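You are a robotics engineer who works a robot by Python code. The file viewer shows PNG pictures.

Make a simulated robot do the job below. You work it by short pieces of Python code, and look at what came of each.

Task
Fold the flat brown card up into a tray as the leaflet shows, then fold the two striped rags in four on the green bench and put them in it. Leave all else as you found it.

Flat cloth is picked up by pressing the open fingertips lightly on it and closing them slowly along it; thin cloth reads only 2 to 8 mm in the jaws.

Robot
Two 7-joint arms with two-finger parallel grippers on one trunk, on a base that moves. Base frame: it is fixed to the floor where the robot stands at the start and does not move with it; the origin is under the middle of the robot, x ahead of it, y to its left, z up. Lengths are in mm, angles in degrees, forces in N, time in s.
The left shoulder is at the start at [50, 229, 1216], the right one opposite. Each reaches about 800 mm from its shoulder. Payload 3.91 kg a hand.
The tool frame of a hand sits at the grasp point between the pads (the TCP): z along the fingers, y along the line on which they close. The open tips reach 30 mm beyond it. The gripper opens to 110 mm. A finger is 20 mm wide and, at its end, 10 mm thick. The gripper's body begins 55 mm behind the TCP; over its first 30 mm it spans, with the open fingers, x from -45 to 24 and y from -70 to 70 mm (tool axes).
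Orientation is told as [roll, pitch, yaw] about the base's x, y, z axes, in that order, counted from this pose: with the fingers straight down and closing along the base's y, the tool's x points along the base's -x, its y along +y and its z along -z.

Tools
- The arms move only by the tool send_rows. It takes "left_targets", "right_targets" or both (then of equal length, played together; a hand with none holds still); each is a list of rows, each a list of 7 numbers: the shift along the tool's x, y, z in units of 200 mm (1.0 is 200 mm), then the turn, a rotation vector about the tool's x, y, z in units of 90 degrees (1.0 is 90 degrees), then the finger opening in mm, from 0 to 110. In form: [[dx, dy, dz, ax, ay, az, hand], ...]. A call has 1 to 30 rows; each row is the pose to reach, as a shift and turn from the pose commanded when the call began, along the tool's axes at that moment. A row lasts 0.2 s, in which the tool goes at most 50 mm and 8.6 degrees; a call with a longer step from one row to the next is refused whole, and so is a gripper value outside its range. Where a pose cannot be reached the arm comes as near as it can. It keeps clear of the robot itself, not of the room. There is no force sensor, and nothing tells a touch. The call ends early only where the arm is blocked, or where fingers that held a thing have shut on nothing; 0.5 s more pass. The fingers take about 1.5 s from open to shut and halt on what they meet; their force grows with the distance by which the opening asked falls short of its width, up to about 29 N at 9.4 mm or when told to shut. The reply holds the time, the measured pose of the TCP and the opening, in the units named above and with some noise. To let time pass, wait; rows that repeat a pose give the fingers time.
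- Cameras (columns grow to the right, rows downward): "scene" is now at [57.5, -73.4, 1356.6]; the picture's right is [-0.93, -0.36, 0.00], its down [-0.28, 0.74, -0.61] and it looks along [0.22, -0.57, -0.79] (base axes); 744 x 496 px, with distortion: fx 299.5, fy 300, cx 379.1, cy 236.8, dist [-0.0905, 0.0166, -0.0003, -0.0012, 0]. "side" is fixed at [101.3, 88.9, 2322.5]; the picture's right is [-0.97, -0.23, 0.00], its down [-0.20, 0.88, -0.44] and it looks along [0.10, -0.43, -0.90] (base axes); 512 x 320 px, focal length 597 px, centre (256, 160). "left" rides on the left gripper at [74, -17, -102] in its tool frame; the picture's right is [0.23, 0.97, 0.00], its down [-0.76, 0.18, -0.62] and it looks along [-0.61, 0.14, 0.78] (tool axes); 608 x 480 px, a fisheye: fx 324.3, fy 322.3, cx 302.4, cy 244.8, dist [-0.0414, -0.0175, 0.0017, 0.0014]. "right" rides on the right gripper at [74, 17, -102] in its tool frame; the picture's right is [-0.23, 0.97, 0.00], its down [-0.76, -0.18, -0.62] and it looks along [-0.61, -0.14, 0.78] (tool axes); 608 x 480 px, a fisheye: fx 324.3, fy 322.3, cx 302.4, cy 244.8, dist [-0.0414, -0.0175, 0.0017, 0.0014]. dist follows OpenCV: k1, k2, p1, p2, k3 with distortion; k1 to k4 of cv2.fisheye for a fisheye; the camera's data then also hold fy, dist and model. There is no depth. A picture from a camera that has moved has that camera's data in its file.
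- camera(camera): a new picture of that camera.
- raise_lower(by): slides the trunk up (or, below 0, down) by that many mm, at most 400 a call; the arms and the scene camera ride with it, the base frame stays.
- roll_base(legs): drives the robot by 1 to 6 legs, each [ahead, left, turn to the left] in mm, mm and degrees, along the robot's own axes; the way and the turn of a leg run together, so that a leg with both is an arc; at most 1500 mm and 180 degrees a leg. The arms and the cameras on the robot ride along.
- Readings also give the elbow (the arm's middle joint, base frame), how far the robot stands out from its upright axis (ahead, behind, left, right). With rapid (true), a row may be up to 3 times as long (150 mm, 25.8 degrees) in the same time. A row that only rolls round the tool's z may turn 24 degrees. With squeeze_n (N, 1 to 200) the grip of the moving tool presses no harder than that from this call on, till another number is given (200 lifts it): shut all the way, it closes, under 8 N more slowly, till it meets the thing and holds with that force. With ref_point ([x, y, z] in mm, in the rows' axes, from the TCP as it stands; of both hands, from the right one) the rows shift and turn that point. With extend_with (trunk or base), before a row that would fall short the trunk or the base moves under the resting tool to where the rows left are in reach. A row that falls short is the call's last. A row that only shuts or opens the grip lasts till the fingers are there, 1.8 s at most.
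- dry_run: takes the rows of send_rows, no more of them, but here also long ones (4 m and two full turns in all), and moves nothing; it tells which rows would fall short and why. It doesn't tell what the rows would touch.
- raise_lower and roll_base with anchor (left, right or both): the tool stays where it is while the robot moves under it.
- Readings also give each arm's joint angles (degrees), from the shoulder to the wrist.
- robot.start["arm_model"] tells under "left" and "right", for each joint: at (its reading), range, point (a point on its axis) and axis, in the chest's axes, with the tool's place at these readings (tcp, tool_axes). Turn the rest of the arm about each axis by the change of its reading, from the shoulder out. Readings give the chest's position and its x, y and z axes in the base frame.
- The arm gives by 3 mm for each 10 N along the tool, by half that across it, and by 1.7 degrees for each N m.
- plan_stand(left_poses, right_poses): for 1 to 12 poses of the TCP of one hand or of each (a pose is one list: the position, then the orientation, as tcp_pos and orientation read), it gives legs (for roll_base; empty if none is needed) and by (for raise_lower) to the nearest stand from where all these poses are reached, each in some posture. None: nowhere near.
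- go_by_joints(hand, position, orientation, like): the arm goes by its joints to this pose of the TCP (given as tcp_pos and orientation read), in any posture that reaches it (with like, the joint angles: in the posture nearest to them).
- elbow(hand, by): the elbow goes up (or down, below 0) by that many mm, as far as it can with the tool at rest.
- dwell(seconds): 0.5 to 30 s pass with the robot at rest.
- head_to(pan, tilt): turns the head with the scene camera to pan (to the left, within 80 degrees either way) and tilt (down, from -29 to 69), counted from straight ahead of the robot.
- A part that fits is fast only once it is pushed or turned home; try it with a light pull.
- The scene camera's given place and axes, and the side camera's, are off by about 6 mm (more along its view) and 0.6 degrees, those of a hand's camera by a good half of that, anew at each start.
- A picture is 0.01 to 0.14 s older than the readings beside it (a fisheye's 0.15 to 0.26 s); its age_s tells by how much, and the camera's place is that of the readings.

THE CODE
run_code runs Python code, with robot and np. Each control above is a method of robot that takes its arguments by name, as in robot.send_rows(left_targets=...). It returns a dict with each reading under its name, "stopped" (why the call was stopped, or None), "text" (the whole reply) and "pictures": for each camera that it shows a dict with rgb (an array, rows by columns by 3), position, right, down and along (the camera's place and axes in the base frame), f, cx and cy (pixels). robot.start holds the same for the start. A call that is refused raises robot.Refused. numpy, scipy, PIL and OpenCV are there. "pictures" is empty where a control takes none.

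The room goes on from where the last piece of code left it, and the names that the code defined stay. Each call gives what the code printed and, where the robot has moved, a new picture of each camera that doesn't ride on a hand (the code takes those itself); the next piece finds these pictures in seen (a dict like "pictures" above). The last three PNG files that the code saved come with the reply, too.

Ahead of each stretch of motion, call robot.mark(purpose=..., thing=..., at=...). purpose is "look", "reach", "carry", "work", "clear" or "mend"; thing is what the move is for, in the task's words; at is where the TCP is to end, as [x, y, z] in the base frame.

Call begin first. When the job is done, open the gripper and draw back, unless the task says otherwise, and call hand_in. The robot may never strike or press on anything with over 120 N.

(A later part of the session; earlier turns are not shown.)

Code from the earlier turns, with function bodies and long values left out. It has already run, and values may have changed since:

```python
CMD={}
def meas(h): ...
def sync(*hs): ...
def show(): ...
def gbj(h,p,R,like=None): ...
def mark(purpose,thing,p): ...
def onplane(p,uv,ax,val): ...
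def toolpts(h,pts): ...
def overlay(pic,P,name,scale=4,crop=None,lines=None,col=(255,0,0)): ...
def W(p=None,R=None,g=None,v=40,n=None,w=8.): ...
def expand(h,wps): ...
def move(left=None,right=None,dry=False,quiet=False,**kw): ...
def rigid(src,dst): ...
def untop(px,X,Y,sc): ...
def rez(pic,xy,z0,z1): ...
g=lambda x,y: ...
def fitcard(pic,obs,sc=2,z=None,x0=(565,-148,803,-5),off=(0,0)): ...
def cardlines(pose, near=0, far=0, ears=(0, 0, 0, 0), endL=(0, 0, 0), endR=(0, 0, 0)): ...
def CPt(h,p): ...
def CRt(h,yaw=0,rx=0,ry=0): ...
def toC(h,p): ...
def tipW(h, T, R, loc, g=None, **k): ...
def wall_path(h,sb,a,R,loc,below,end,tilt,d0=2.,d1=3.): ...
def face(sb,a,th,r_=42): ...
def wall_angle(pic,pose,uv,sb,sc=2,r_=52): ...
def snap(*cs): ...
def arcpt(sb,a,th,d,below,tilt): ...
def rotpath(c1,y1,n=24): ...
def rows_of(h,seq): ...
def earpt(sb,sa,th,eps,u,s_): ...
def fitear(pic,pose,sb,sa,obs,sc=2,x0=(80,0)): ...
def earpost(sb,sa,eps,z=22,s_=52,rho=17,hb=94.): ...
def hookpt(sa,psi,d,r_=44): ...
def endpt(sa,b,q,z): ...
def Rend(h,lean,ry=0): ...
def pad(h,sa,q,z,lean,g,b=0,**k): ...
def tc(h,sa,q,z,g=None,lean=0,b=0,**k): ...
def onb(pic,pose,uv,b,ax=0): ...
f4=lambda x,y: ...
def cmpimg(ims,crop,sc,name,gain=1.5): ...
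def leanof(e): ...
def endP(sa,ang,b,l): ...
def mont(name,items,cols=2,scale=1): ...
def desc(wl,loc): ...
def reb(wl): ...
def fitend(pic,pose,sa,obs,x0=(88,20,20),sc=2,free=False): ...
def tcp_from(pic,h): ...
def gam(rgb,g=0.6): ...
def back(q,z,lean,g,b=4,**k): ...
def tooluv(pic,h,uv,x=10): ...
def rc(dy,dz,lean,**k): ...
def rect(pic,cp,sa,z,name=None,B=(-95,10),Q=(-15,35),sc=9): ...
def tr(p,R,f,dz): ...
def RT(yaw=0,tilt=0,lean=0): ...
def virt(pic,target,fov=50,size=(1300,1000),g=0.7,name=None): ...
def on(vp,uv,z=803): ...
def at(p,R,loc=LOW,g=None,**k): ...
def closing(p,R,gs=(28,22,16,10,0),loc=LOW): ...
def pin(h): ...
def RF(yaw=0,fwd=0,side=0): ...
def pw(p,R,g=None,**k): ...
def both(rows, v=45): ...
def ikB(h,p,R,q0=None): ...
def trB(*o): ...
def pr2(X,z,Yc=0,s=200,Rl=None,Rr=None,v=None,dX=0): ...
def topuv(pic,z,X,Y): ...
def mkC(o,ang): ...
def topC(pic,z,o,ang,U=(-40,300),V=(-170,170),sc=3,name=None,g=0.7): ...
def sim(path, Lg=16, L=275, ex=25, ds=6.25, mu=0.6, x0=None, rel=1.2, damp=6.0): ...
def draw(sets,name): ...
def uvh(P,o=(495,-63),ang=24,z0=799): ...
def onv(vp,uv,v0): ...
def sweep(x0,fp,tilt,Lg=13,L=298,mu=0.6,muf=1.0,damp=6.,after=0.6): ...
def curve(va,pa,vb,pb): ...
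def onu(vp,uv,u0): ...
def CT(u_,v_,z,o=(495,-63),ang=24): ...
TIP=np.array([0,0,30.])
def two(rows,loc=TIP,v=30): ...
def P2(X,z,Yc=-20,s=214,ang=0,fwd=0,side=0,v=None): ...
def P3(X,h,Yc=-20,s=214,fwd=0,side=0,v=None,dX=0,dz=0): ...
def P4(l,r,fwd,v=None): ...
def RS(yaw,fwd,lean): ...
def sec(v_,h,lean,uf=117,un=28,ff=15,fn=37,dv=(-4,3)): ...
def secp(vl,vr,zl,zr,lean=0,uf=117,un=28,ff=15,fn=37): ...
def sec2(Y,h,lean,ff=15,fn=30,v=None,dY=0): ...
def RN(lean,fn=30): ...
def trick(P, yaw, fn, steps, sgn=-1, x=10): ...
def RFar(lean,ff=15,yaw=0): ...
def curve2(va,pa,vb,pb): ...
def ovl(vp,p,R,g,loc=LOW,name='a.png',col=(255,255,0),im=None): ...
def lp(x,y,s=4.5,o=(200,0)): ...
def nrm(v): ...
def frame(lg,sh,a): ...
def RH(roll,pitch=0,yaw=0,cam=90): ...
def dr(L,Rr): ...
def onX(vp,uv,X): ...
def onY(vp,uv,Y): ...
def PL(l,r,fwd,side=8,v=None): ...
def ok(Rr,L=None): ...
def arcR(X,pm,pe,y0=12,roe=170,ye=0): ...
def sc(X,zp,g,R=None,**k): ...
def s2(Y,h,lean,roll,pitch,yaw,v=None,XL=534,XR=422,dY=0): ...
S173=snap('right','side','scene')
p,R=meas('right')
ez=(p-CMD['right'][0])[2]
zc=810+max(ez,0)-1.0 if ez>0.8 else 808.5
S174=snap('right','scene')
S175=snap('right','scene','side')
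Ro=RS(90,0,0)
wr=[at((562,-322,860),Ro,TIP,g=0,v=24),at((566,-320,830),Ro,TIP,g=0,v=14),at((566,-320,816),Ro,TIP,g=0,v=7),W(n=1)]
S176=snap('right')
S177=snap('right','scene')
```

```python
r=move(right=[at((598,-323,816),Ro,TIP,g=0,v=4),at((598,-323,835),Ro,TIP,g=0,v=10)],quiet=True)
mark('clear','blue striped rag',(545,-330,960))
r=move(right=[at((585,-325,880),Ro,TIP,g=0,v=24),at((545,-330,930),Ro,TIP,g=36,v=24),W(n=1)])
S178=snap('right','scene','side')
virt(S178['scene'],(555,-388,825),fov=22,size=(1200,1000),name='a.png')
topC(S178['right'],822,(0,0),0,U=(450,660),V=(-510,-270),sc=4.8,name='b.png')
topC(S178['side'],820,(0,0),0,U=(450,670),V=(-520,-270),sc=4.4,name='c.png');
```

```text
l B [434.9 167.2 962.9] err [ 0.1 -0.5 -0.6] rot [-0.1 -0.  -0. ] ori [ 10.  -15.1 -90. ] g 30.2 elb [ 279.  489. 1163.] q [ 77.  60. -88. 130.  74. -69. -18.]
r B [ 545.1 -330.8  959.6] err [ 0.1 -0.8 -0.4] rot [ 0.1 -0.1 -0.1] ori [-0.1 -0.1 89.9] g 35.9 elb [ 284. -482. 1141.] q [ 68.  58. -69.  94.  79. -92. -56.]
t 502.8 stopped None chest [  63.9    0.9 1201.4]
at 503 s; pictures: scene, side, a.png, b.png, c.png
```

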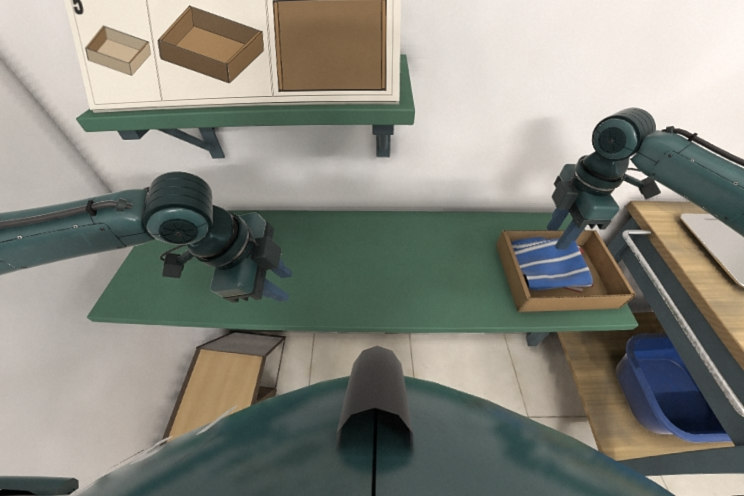

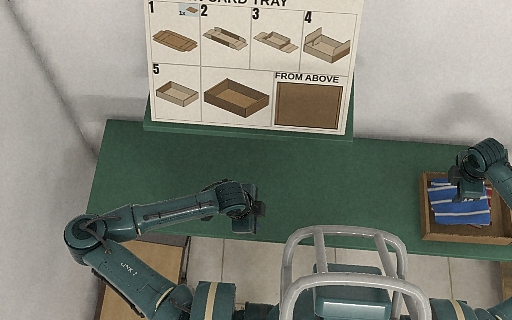

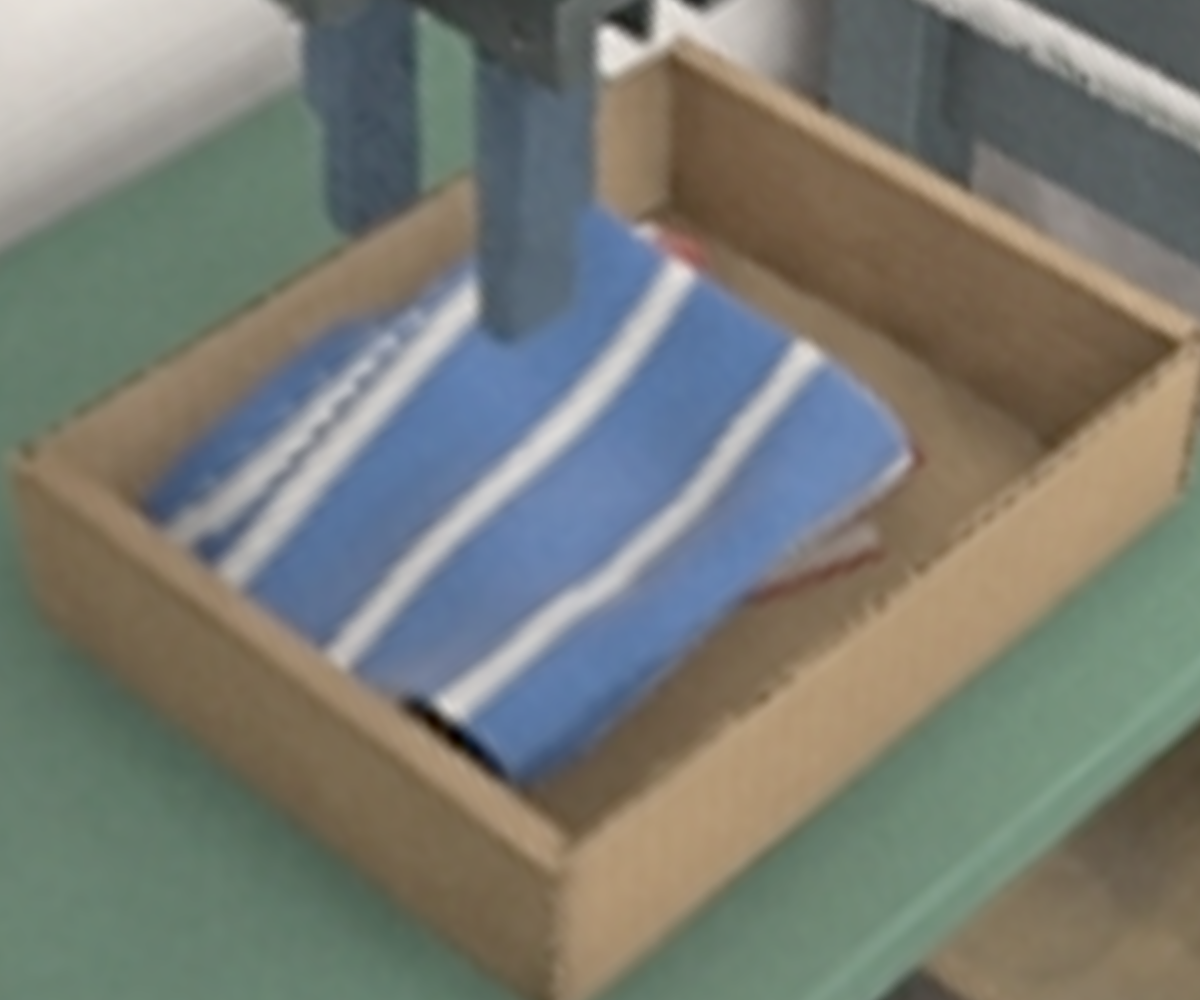

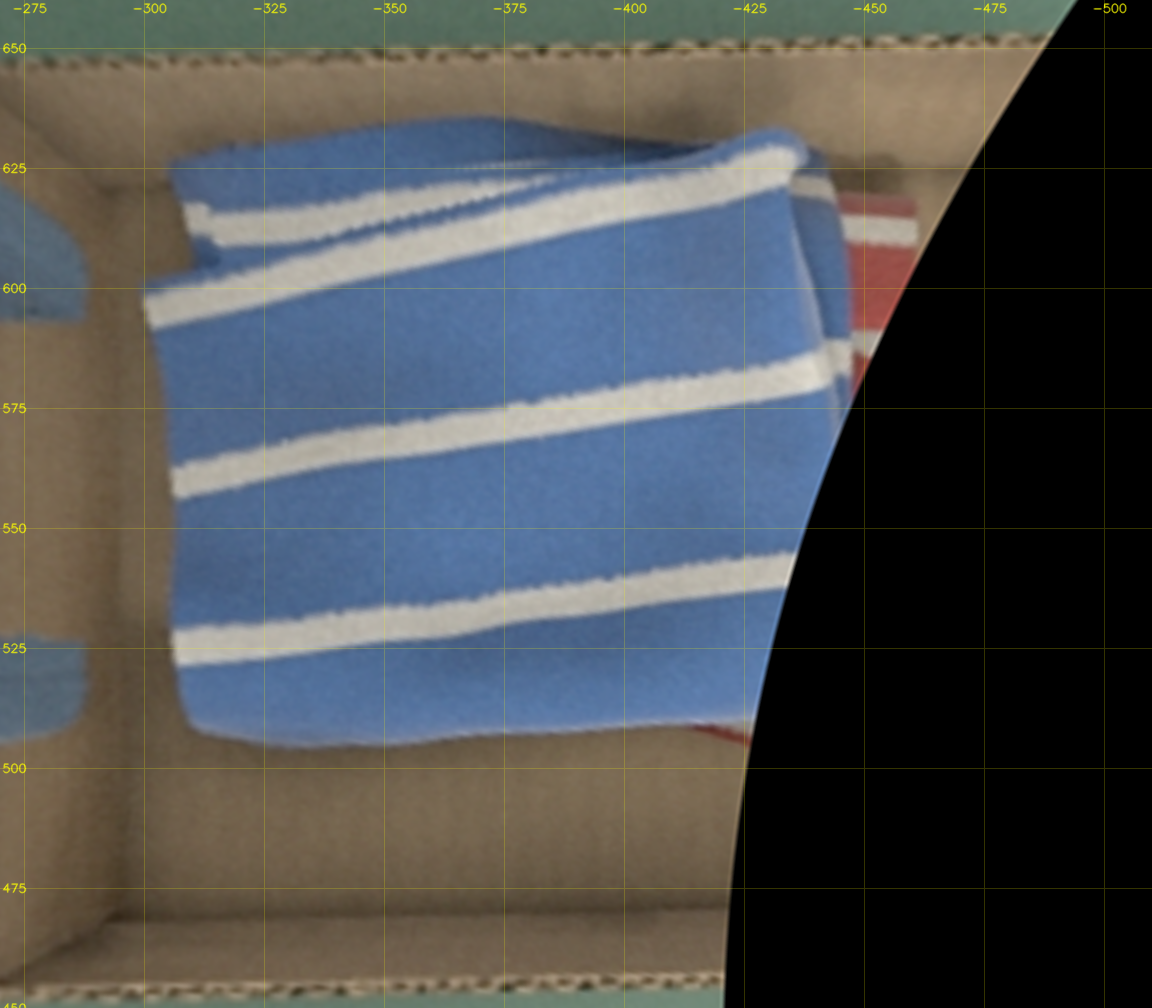

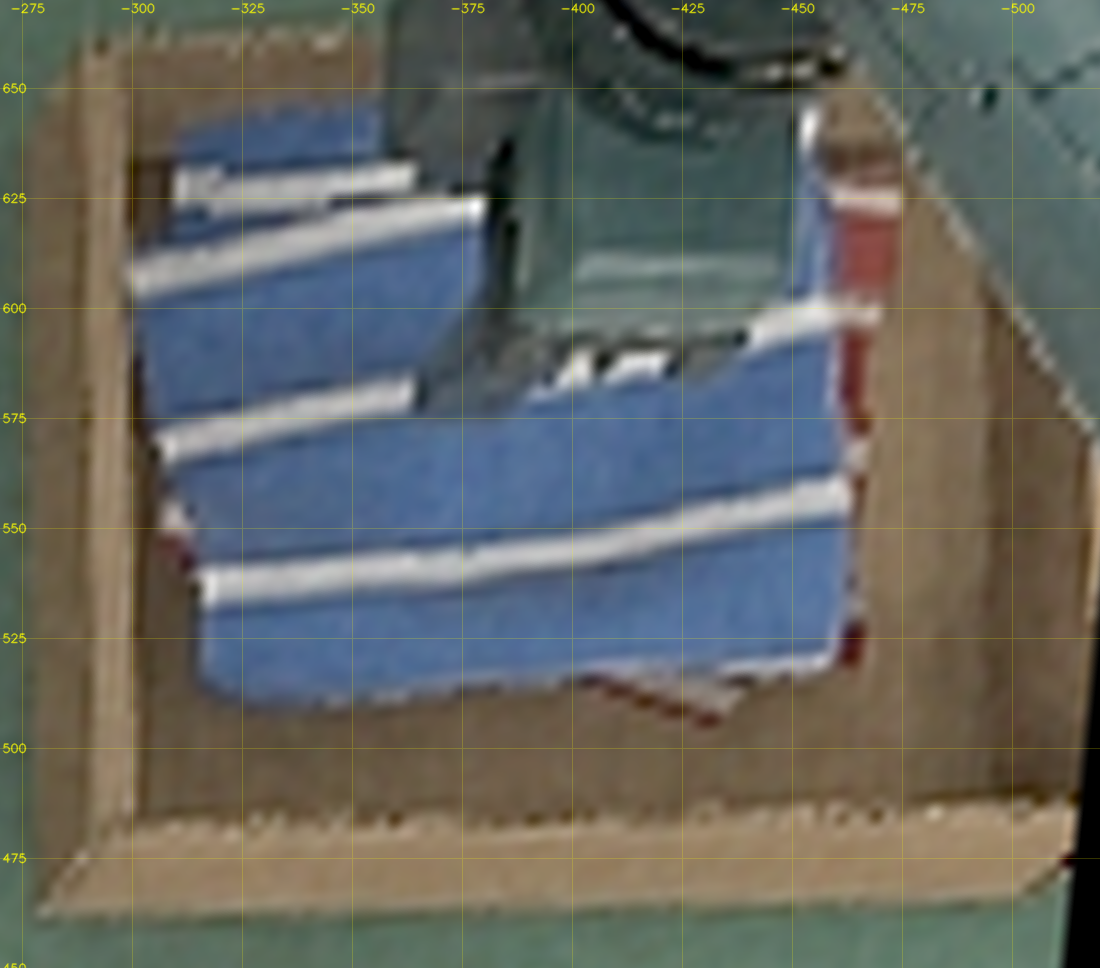

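```python
mark('clear','tray',(400,-220,1010))
r=move(left=[at((395,215,985),RS(-90,10,-10),TIP,g=70,n=6),W(n=1)],right=[at((400,-220,985),RS(90,10,8),TIP,g=70,n=6),W(n=1)])
S179=snap('right','scene','side','left')
Vs=virt(S179['scene'],(555,-388,825),fov=24,size=(1200,1000),name='a.png')
topC(S179['side'],830,(0,0),0,U=(440,680),V=(-525,-260),sc=4.2,name='b.png')
Vr=virt(S178['right'],(610,-420,830),fov=70,size=(1100,900),name='c.png');
```

```text
l B [ 389.9  219.6 1013.5] err [ 0.1 -0.5 -0.6] rot [-0.1 -0.  -0. ] ori [ 10.  -10.1 -90. ] g 70.2 elb [ 222.  521. 1190.] q [ 83.  73. -83. 140.  83. -78. -22.]
r B [ 395.  -224.3 1013.7] err [ 0.3 -0.2 -0.6] rot [ 0.1 -0.1 -0.1] ori [-10.1  -8.1  89.9] g 69.9 elb [ 225. -515. 1159.] q [ 64.  71. -63. 140.  81. -86. -23.]
t 504.6 stopped None chest [  63.8    0.9 1201.4]
at 505 s; pictures: scene, side, a.png, b.png, c.png
```

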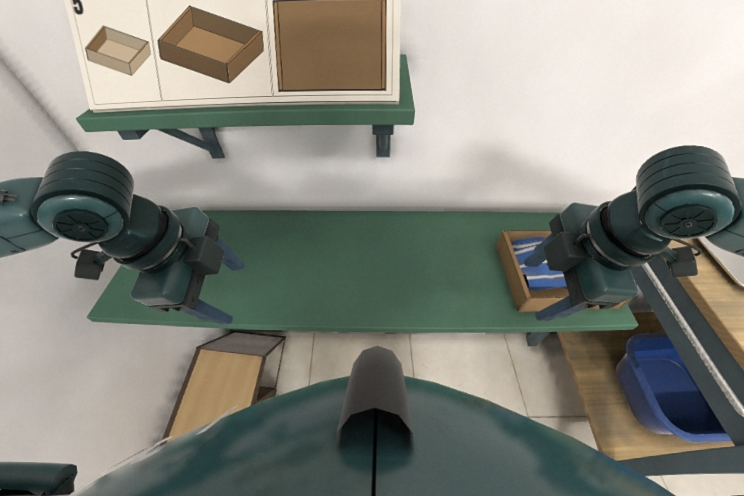

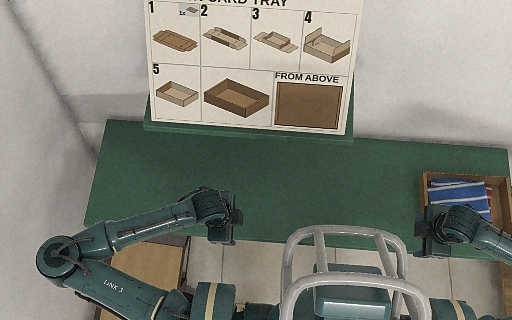

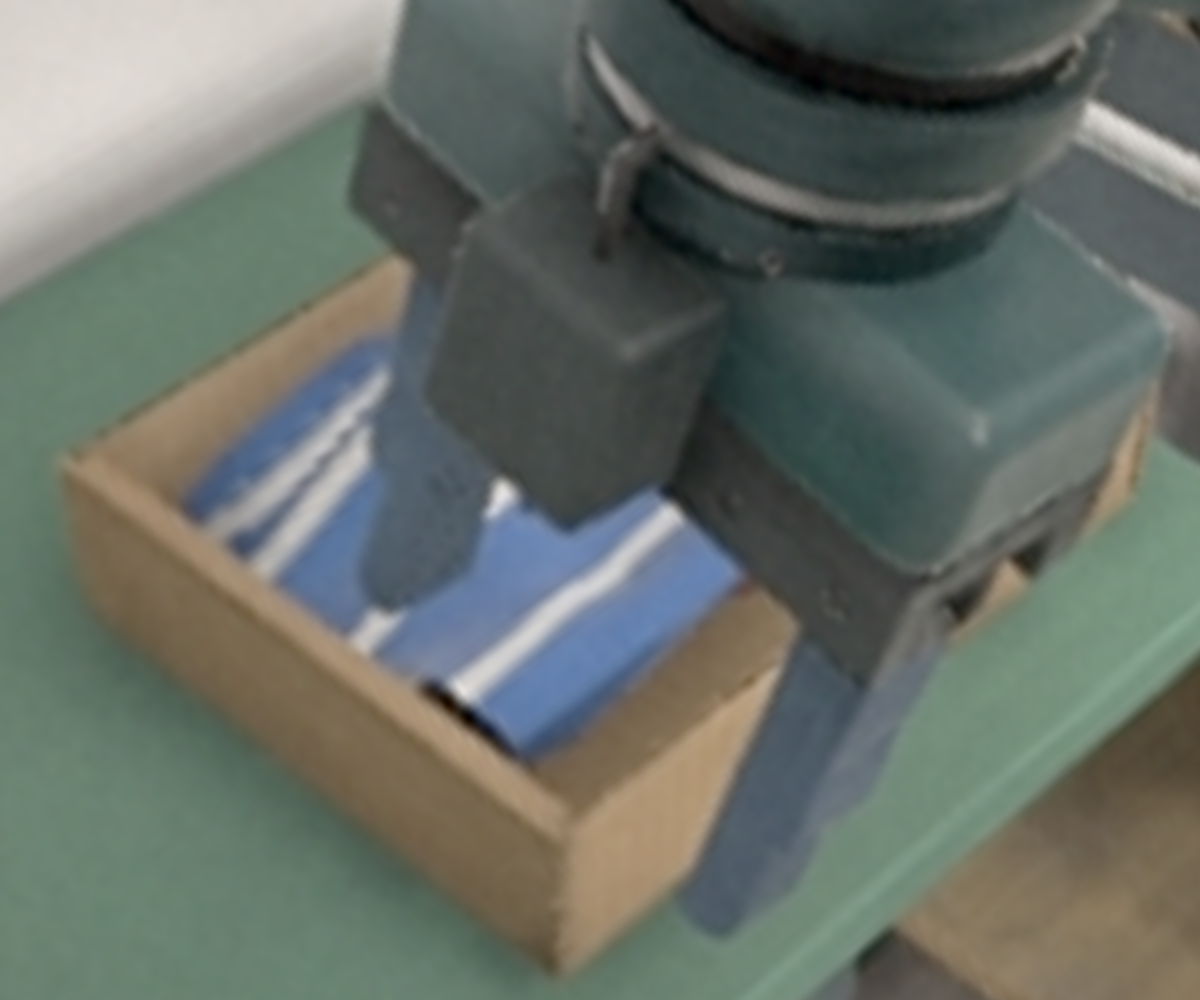

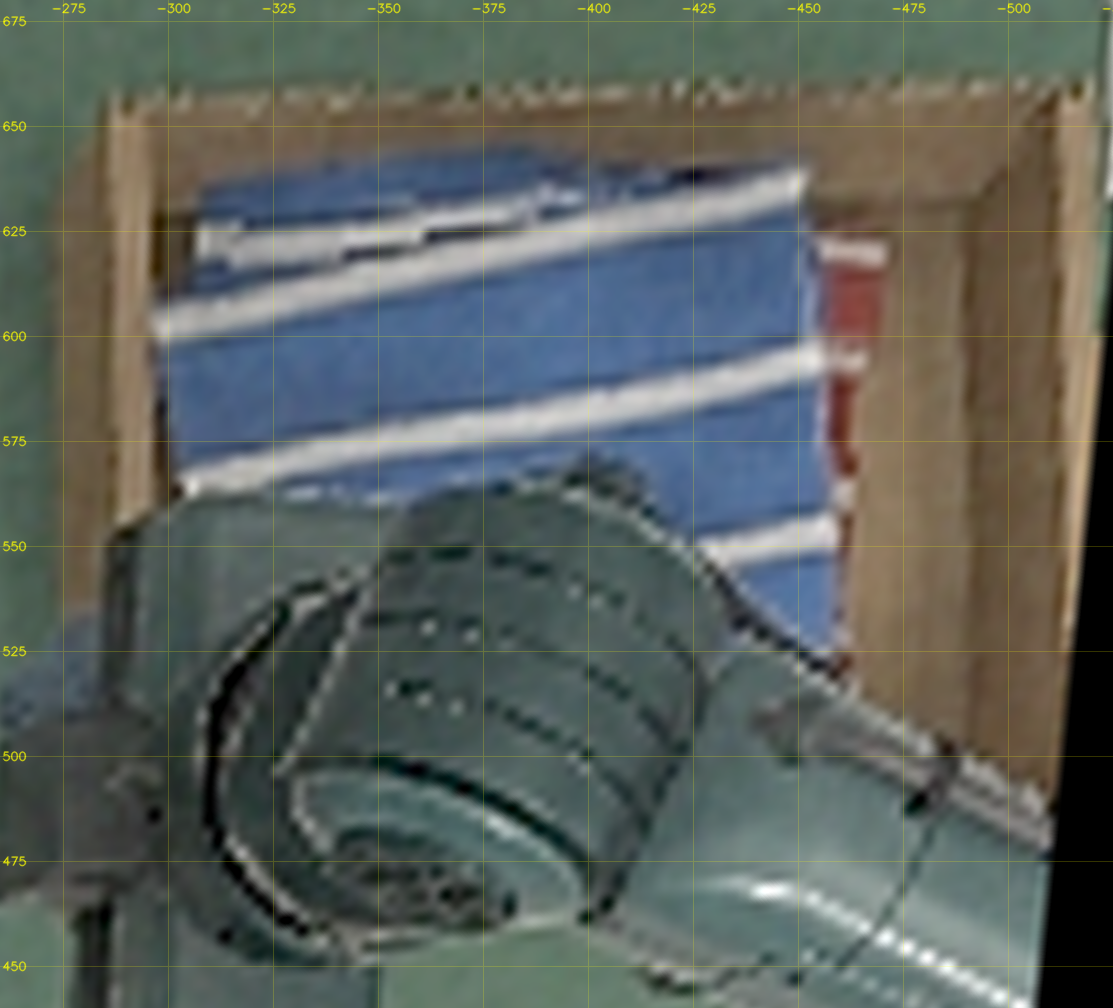

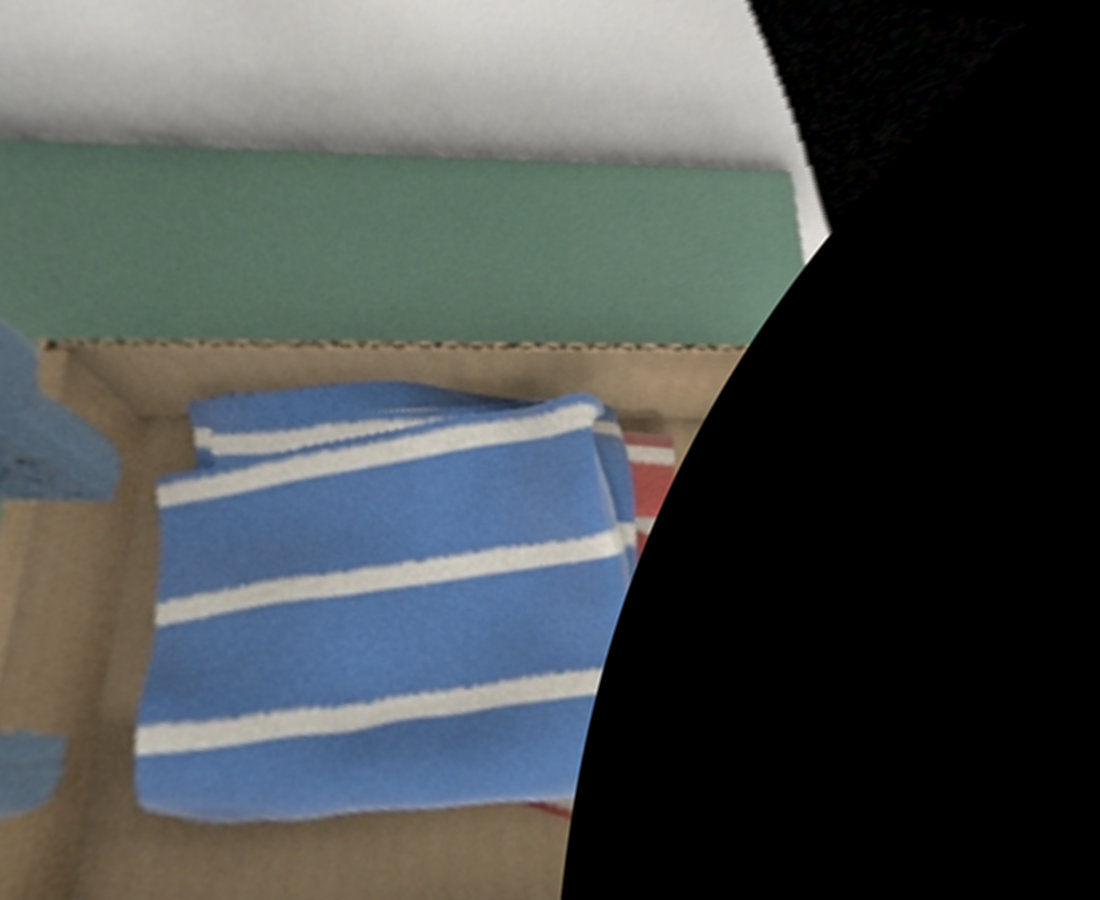

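```python
V177=virt(S177['scene'],(555,-388,825),fov=22,size=(1200,1000))
print('raised corner',trB((Vr,(598,404)),(V177,(550,180))))
print('rim far right',trB((V177,(680,42)),(S179['side'],topuv(S179['side'],830,660,-516))))
a=virt(S178['scene'],(550,-495,830),fov=16,size=(800,600))['rgb']; b=virt(S178['right'],(550,-290,830),fov=75,size=(800,600))['rgb']
c=virt(S173['right'],(590,-470,830),fov=80,size=(800,600))['rgb']; d=virt(S179['right'],(550,-300,830),fov=50,size=(800,600))['rgb']
mont('a.png',[a,b,c,d],2)
s0=robot.start['pictures']['side']['rgb']
mont('b.png',[s0,S179['side']['rgb']],2,1.7)
```

```text
raised corner (array([ 610.6, -429.3,  869.7]), [1.6, 1.6])
rim far right (array([ 644.1, -506.3,  857. ]), [3.0, 3.0])
at 505 s; pictures: a.png, b.png
```

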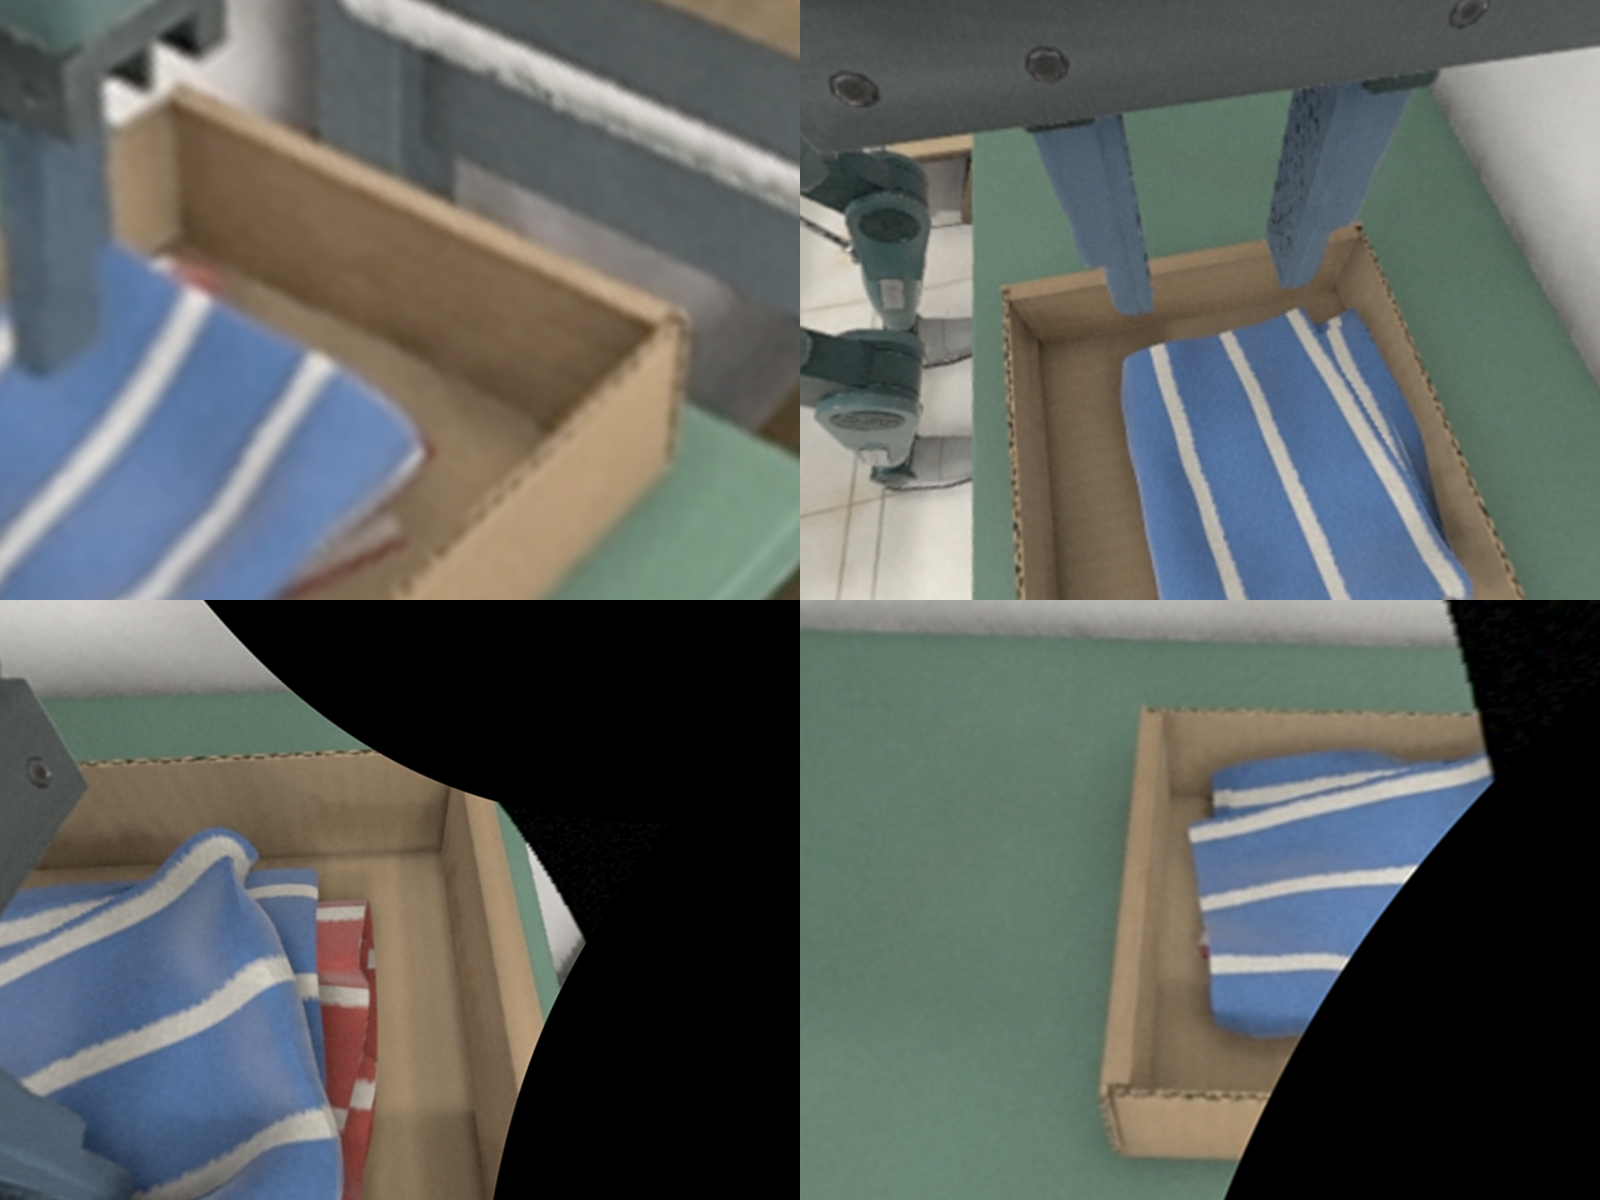

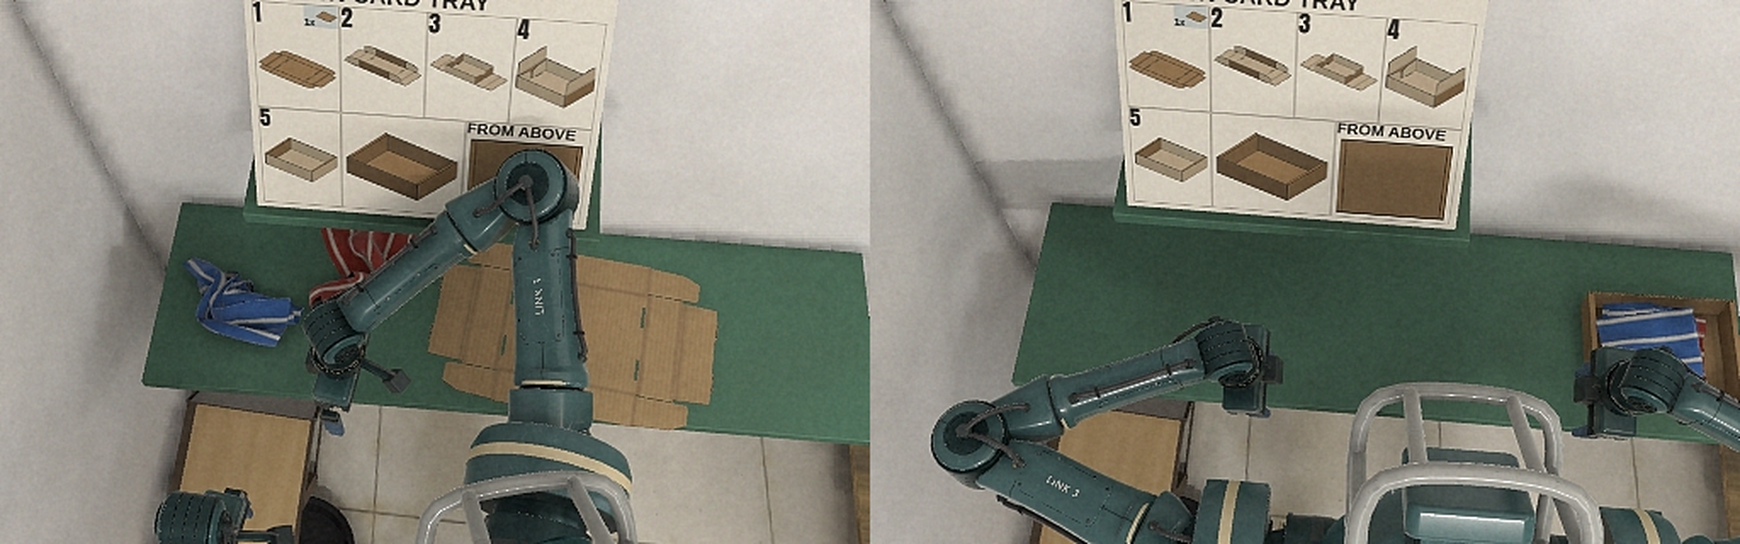

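```python
Ro=RS(90,4,0)
mark('work','blue striped rag',(599,-430,843))
wr=[at((540,-380,935),Ro,TIP,g=14,v=42),at((597,-429,885),Ro,TIP,g=14,v=28),at((600,-430,845),Ro,TIP,g=14,v=14),at((602,-430,822),Ro,TIP,g=14,v=8),at((602,-430,811),Ro,TIP,g=14,v=4),W(n=3)]
r=move(right=wr,dry=True)
r=move(right=wr)
S180=snap('right','scene')
mark('clear','blue striped rag',(560,-345,975))
r=move(right=[at((602,-430,845),Ro,TIP,g=14,v=12),at((595,-415,895),Ro,TIP,g=30,v=25),at((560,-345,945),Ro,TIP,g=50,v=30),W(n=1)])
S181=snap('right','scene','side')
V181=virt(S181['scene'],(555,-388,825),fov=22,size=(1200,1000),name='a.png')
Vr=virt(S181['right'],(590,-400,830),fov=70,size=(1100,900),name='b.png')
virt(S180['right'],(590,-430,820),fov=90,size=(1100,900),name='c.png');
```

```text
22 rows; every row is in reach
l B [ 389.7  219.7 1013.6] err [-0.1 -0.5 -0.5] rot [-0.1 -0.   0.1] ori [ 10.  -10.1 -89.9] g 70.2 elb [ 222.  521. 1190.] q [ 83.  73. -84. 140.  83. -78. -22.]
r B [ 600.2 -430.7  841.8] err [ 0.3 -0.7  0.9] rot [-0.1  0.1 -0. ] ori [-3.9  0.1 90. ] g 13.8 elb [ 298. -460. 1103.] q [ 60.  52. -71.  63.  75. -73. -80.]
t 509.1 stopped None chest [  63.6    1.  1201.7]
l B [ 389.8  219.6 1013.7] err [ 0.  -0.5 -0.4] rot [-0.1 -0.   0.1] ori [ 10.  -10.1 -89.9] g 70.2 elb [ 222.  521. 1190.] q [ 83.  73. -83. 140.  83. -78. -22.]
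r B [ 557.7 -345.6  974.8] err [-0.2 -0.6 -0.1] rot [-0.5 -0.2 -0.2] ori [-4.2  0.5 89.8] g 49.9 elb [ 280. -486. 1148.] q [ 69.  60. -69.  94.  78. -90. -58.]
t 511.5 stopped None chest [  63.7    1.  1201.2]
at 512 s; pictures: scene, side, a.png, b.png, c.png
```

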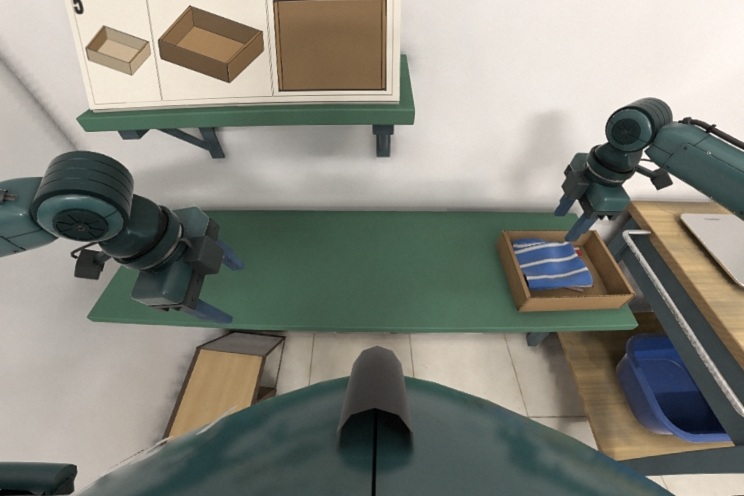

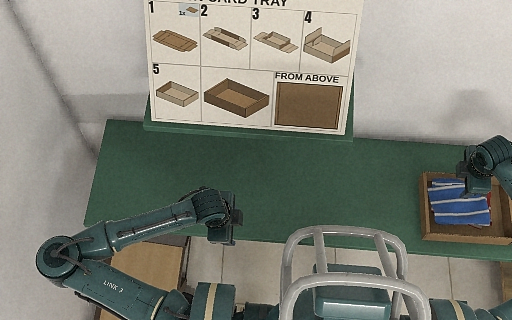

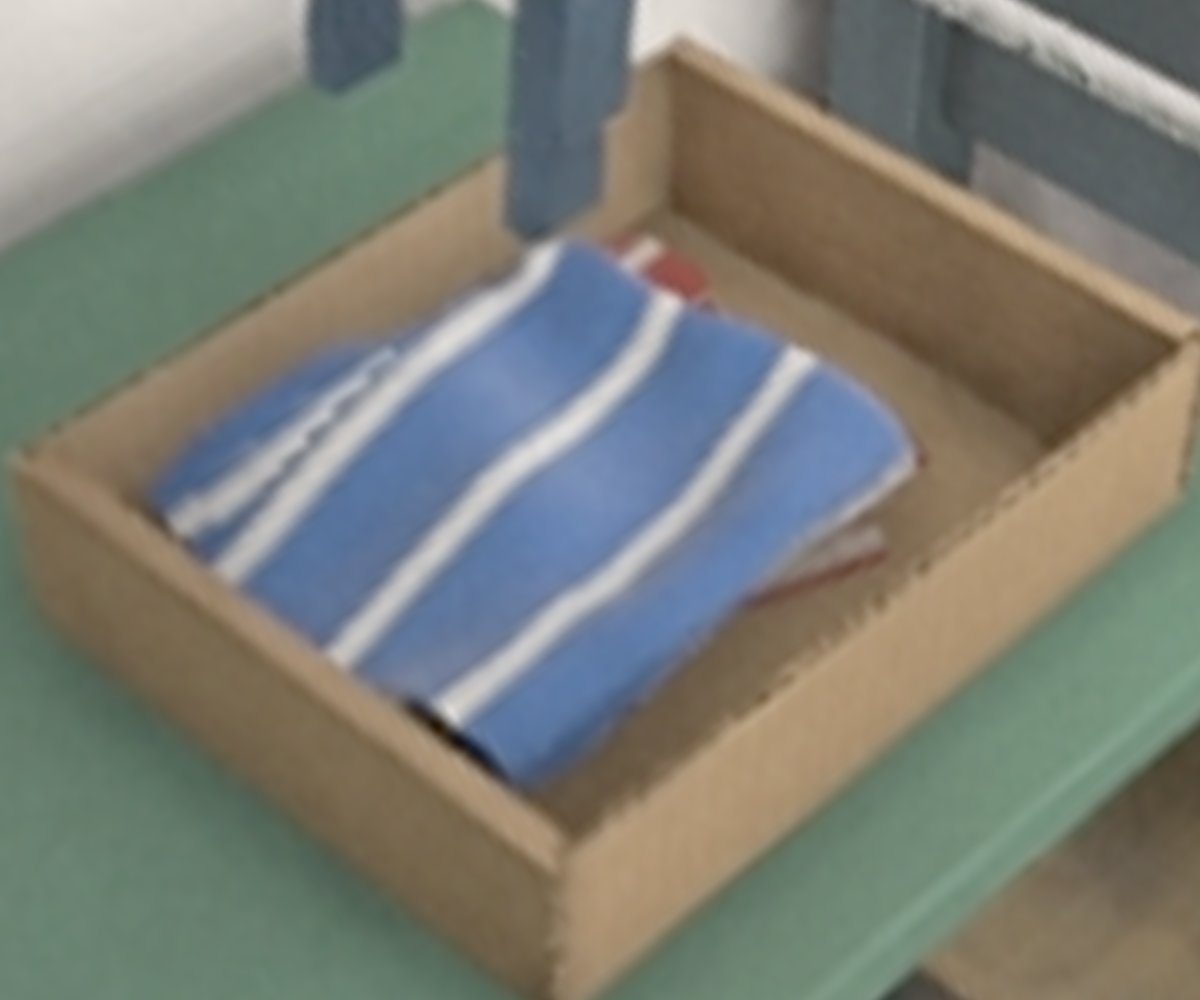

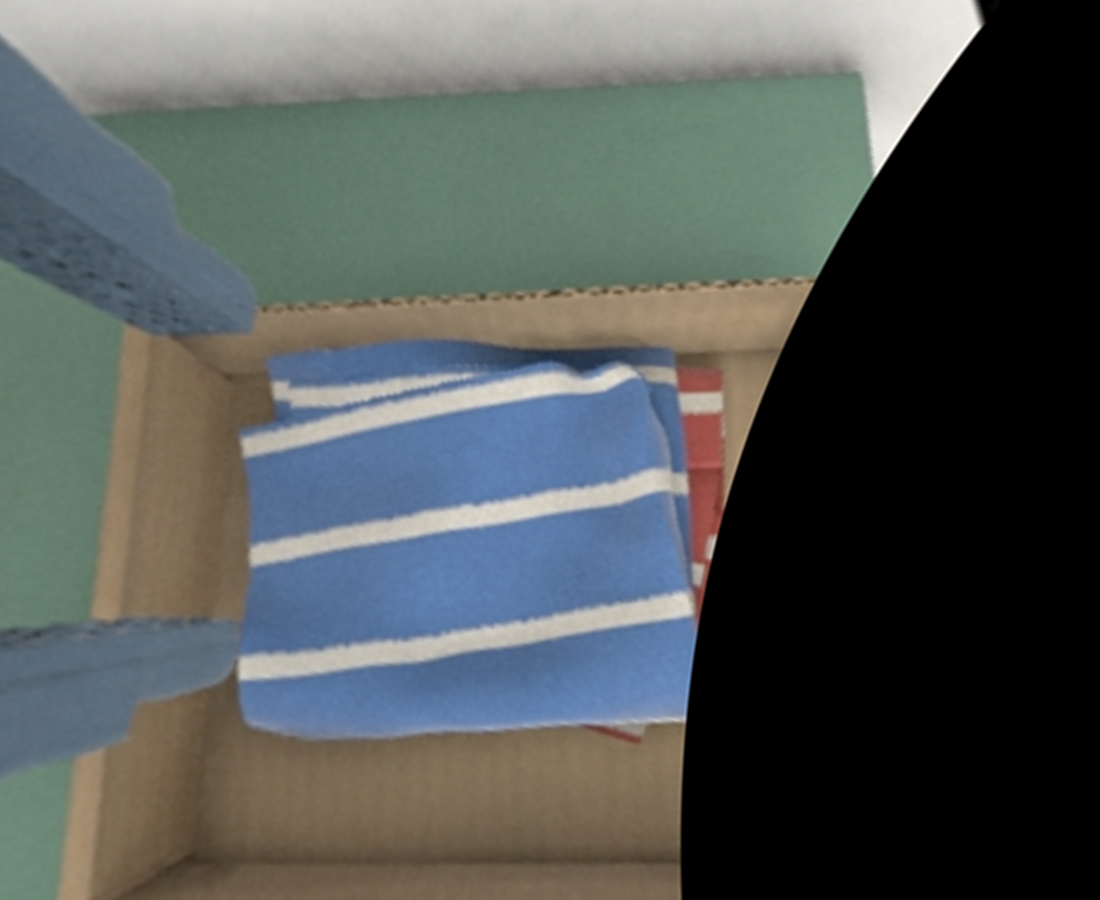

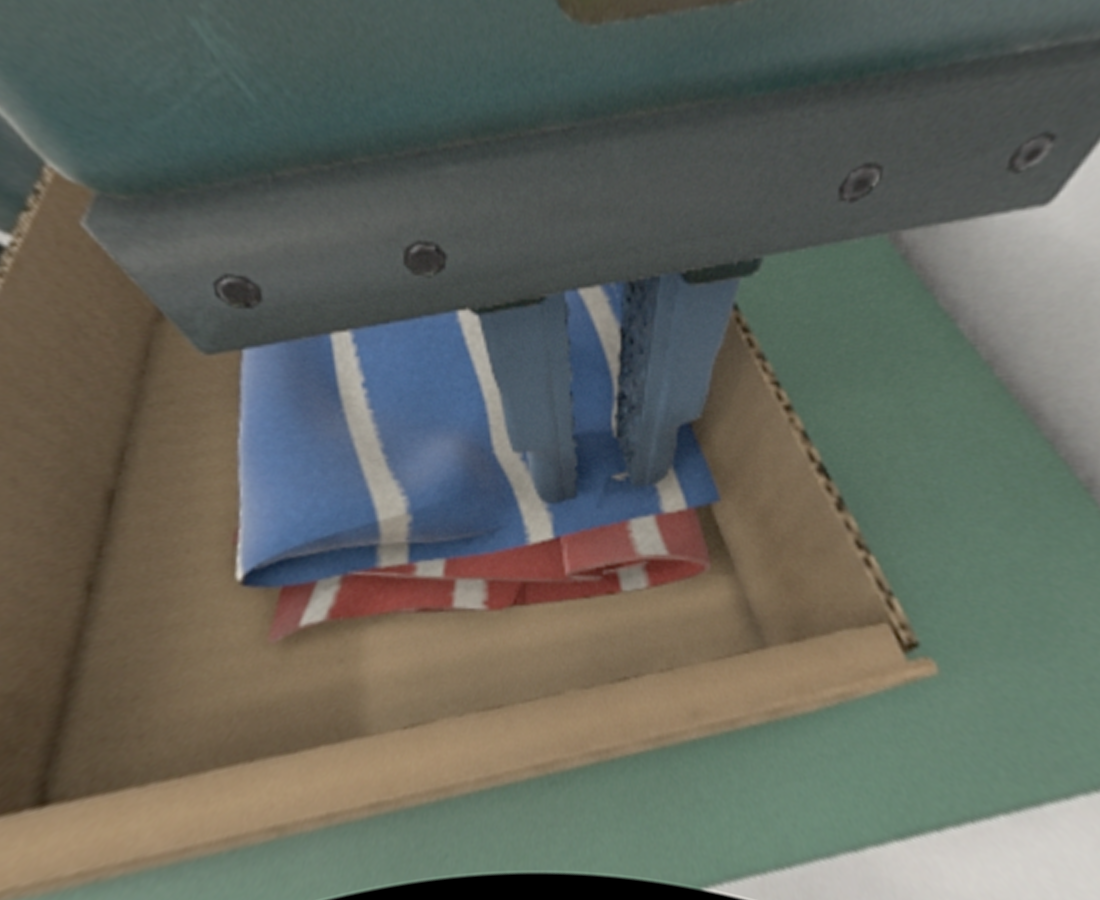

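```python
mark('clear','tray',(395,-224,1014))
r=move(right=[at((400,-220,985),RS(90,10,8),TIP,g=70,n=6),W(n=1)])
print(r if not isinstance(r,dict) else r.get('text'))
```

```text
l B [ 389.9  219.5 1013.6] err [ 0.1 -0.6 -0.5] rot [-0.1 -0.   0.1] ori [ 10.  -10.1 -89.9] g 70.2 elb [ 222.  521. 1190.] q [ 83.  73. -83. 140.  83. -78. -22.]
r B [ 395.1 -224.1 1014.2] err [ 0.3 -0.  -0.1] rot [-0.2  0.  -0.1] ori [-10.   -7.8  89.9] g 69.9 elb [ 226. -515. 1160.] q [ 65.  71. -63. 140.  81. -87. -23.]
t 513.2 stopped None chest [  63.9    0.9 1201.2]
time_s: 513.2
left_tcp_pos: [272.9, -354.6, 1013.6]
left_orientation: [10.0, -10.1, -171.7]
left_grip_width: 70.2
left_joint angles: [83.0, 72.7, -83.4, 140.2, 83.2, -78.5, -21.6]
left_elbow: [547.2, -145.0, 1189.8]
right_tcp_pos: [-165.5, -423.0, 1014.2]
right_orientation: [-10.0, -7.8, 8.1]
right_grip_width: 69.9
right_joint angles: [64.8, 71.1, -63.2, 139.7, 80.8, -86.7, -22.7]
right_elbow: [-477.9, -296.9, 1160.0]
right joints allow a turn about the tool's z of: [190.0, -150.0]
trunk travel left (down, up): [-421.0, 82.0]
robot x, y, heading: [8.8, -59.5, -81.6]
stands out: [380.0, 300.0, 580.0, 580.0]
chest position: [10.0, -63.1, 1201.2]
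chest axes: [[0.1478, -0.989, -0.0001], [0.989, 0.1478, 0.0001], [-0.0001, -0.0001, 1.0]]
head pan, tilt: [0.0, 48.0]
at 513 s; pictures: scene, side
```

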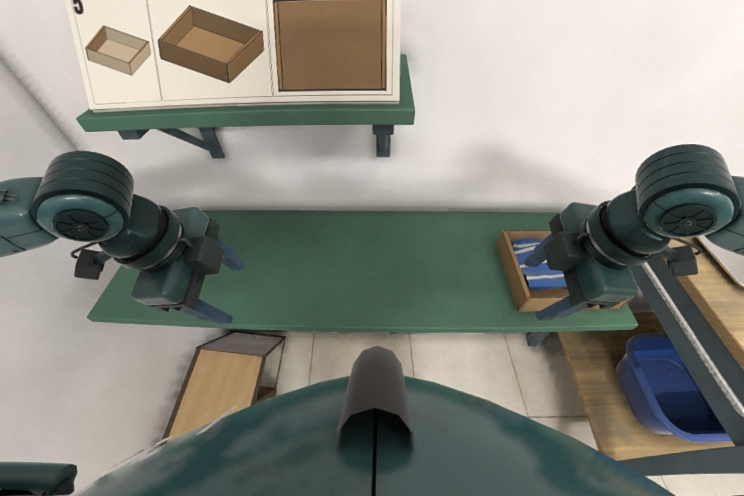

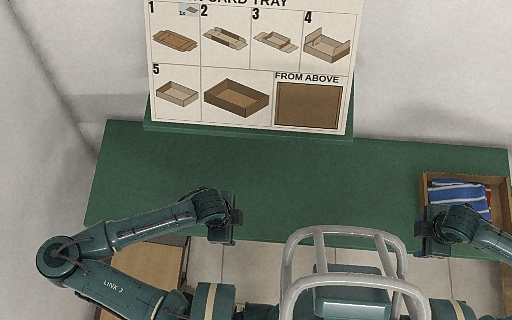

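```python
from PIL import Image
p=robot.camera(camera='right')['pictures']['right']
Image.fromarray(p['rgb']).resize((1216,960),Image.LANCZOS).save('final_r.png')
s=robot.camera(camera='side')['pictures']['side']
Image.fromarray(s['rgb'][150:290,392:512]).resize((840,980),Image.LANCZOS).save('final_s.png')
```

```text
at 513 s; pictures: final_r.png, final_s.png
```

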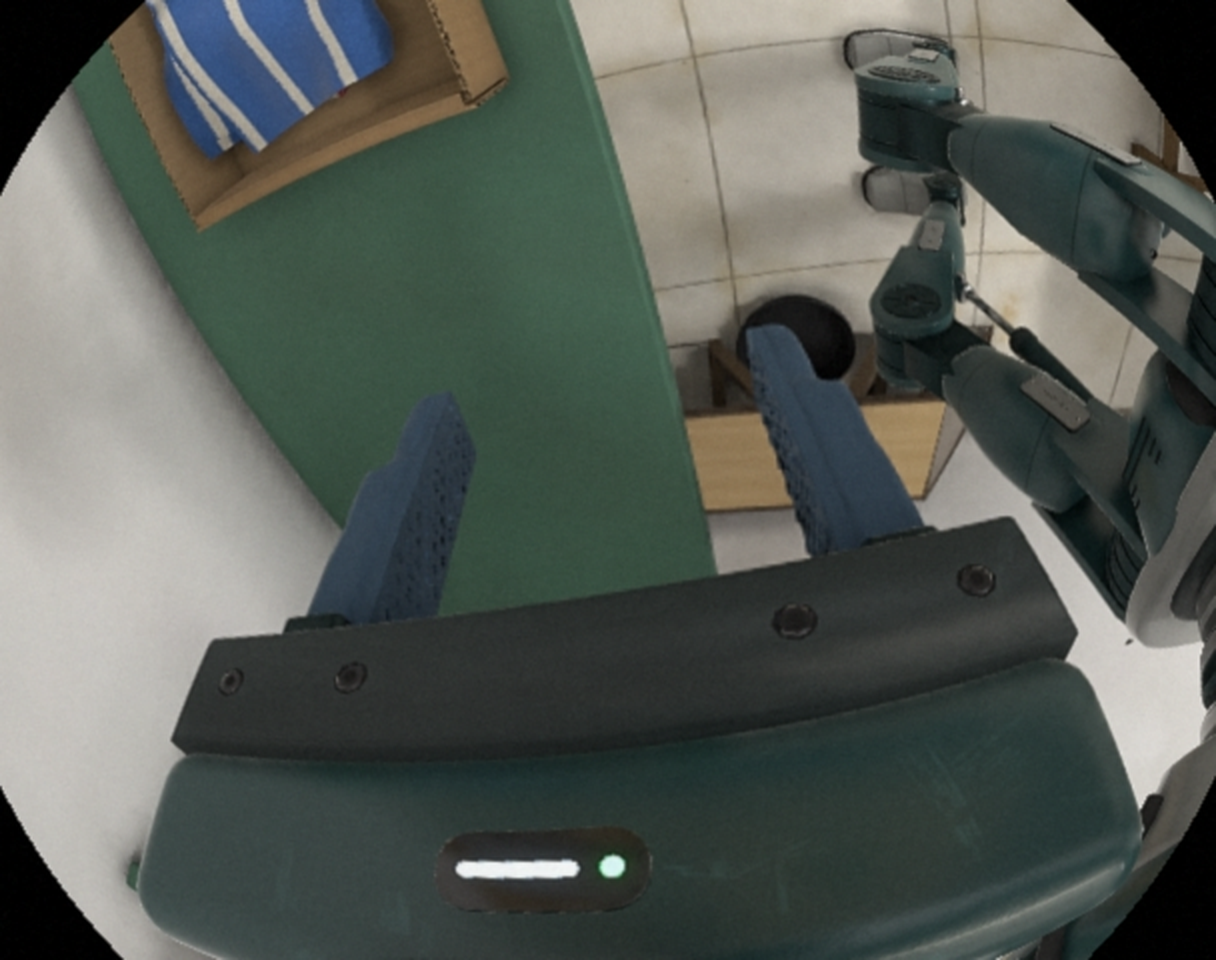

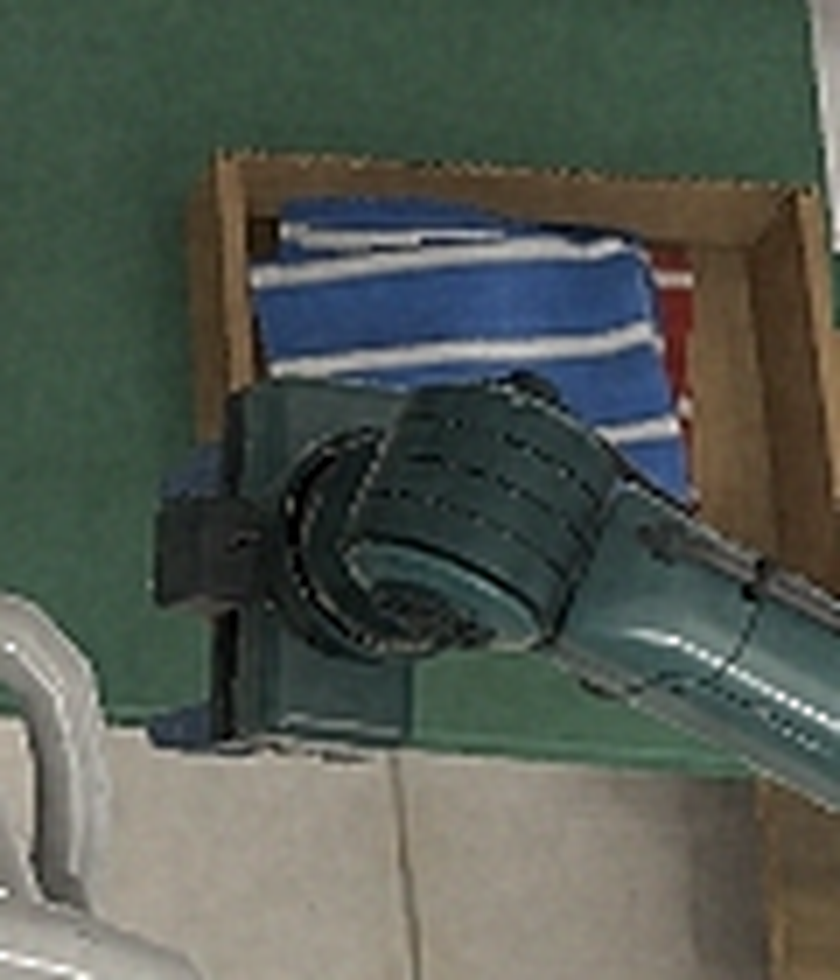

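Request:
hand_in()

```text
Handed in.
```

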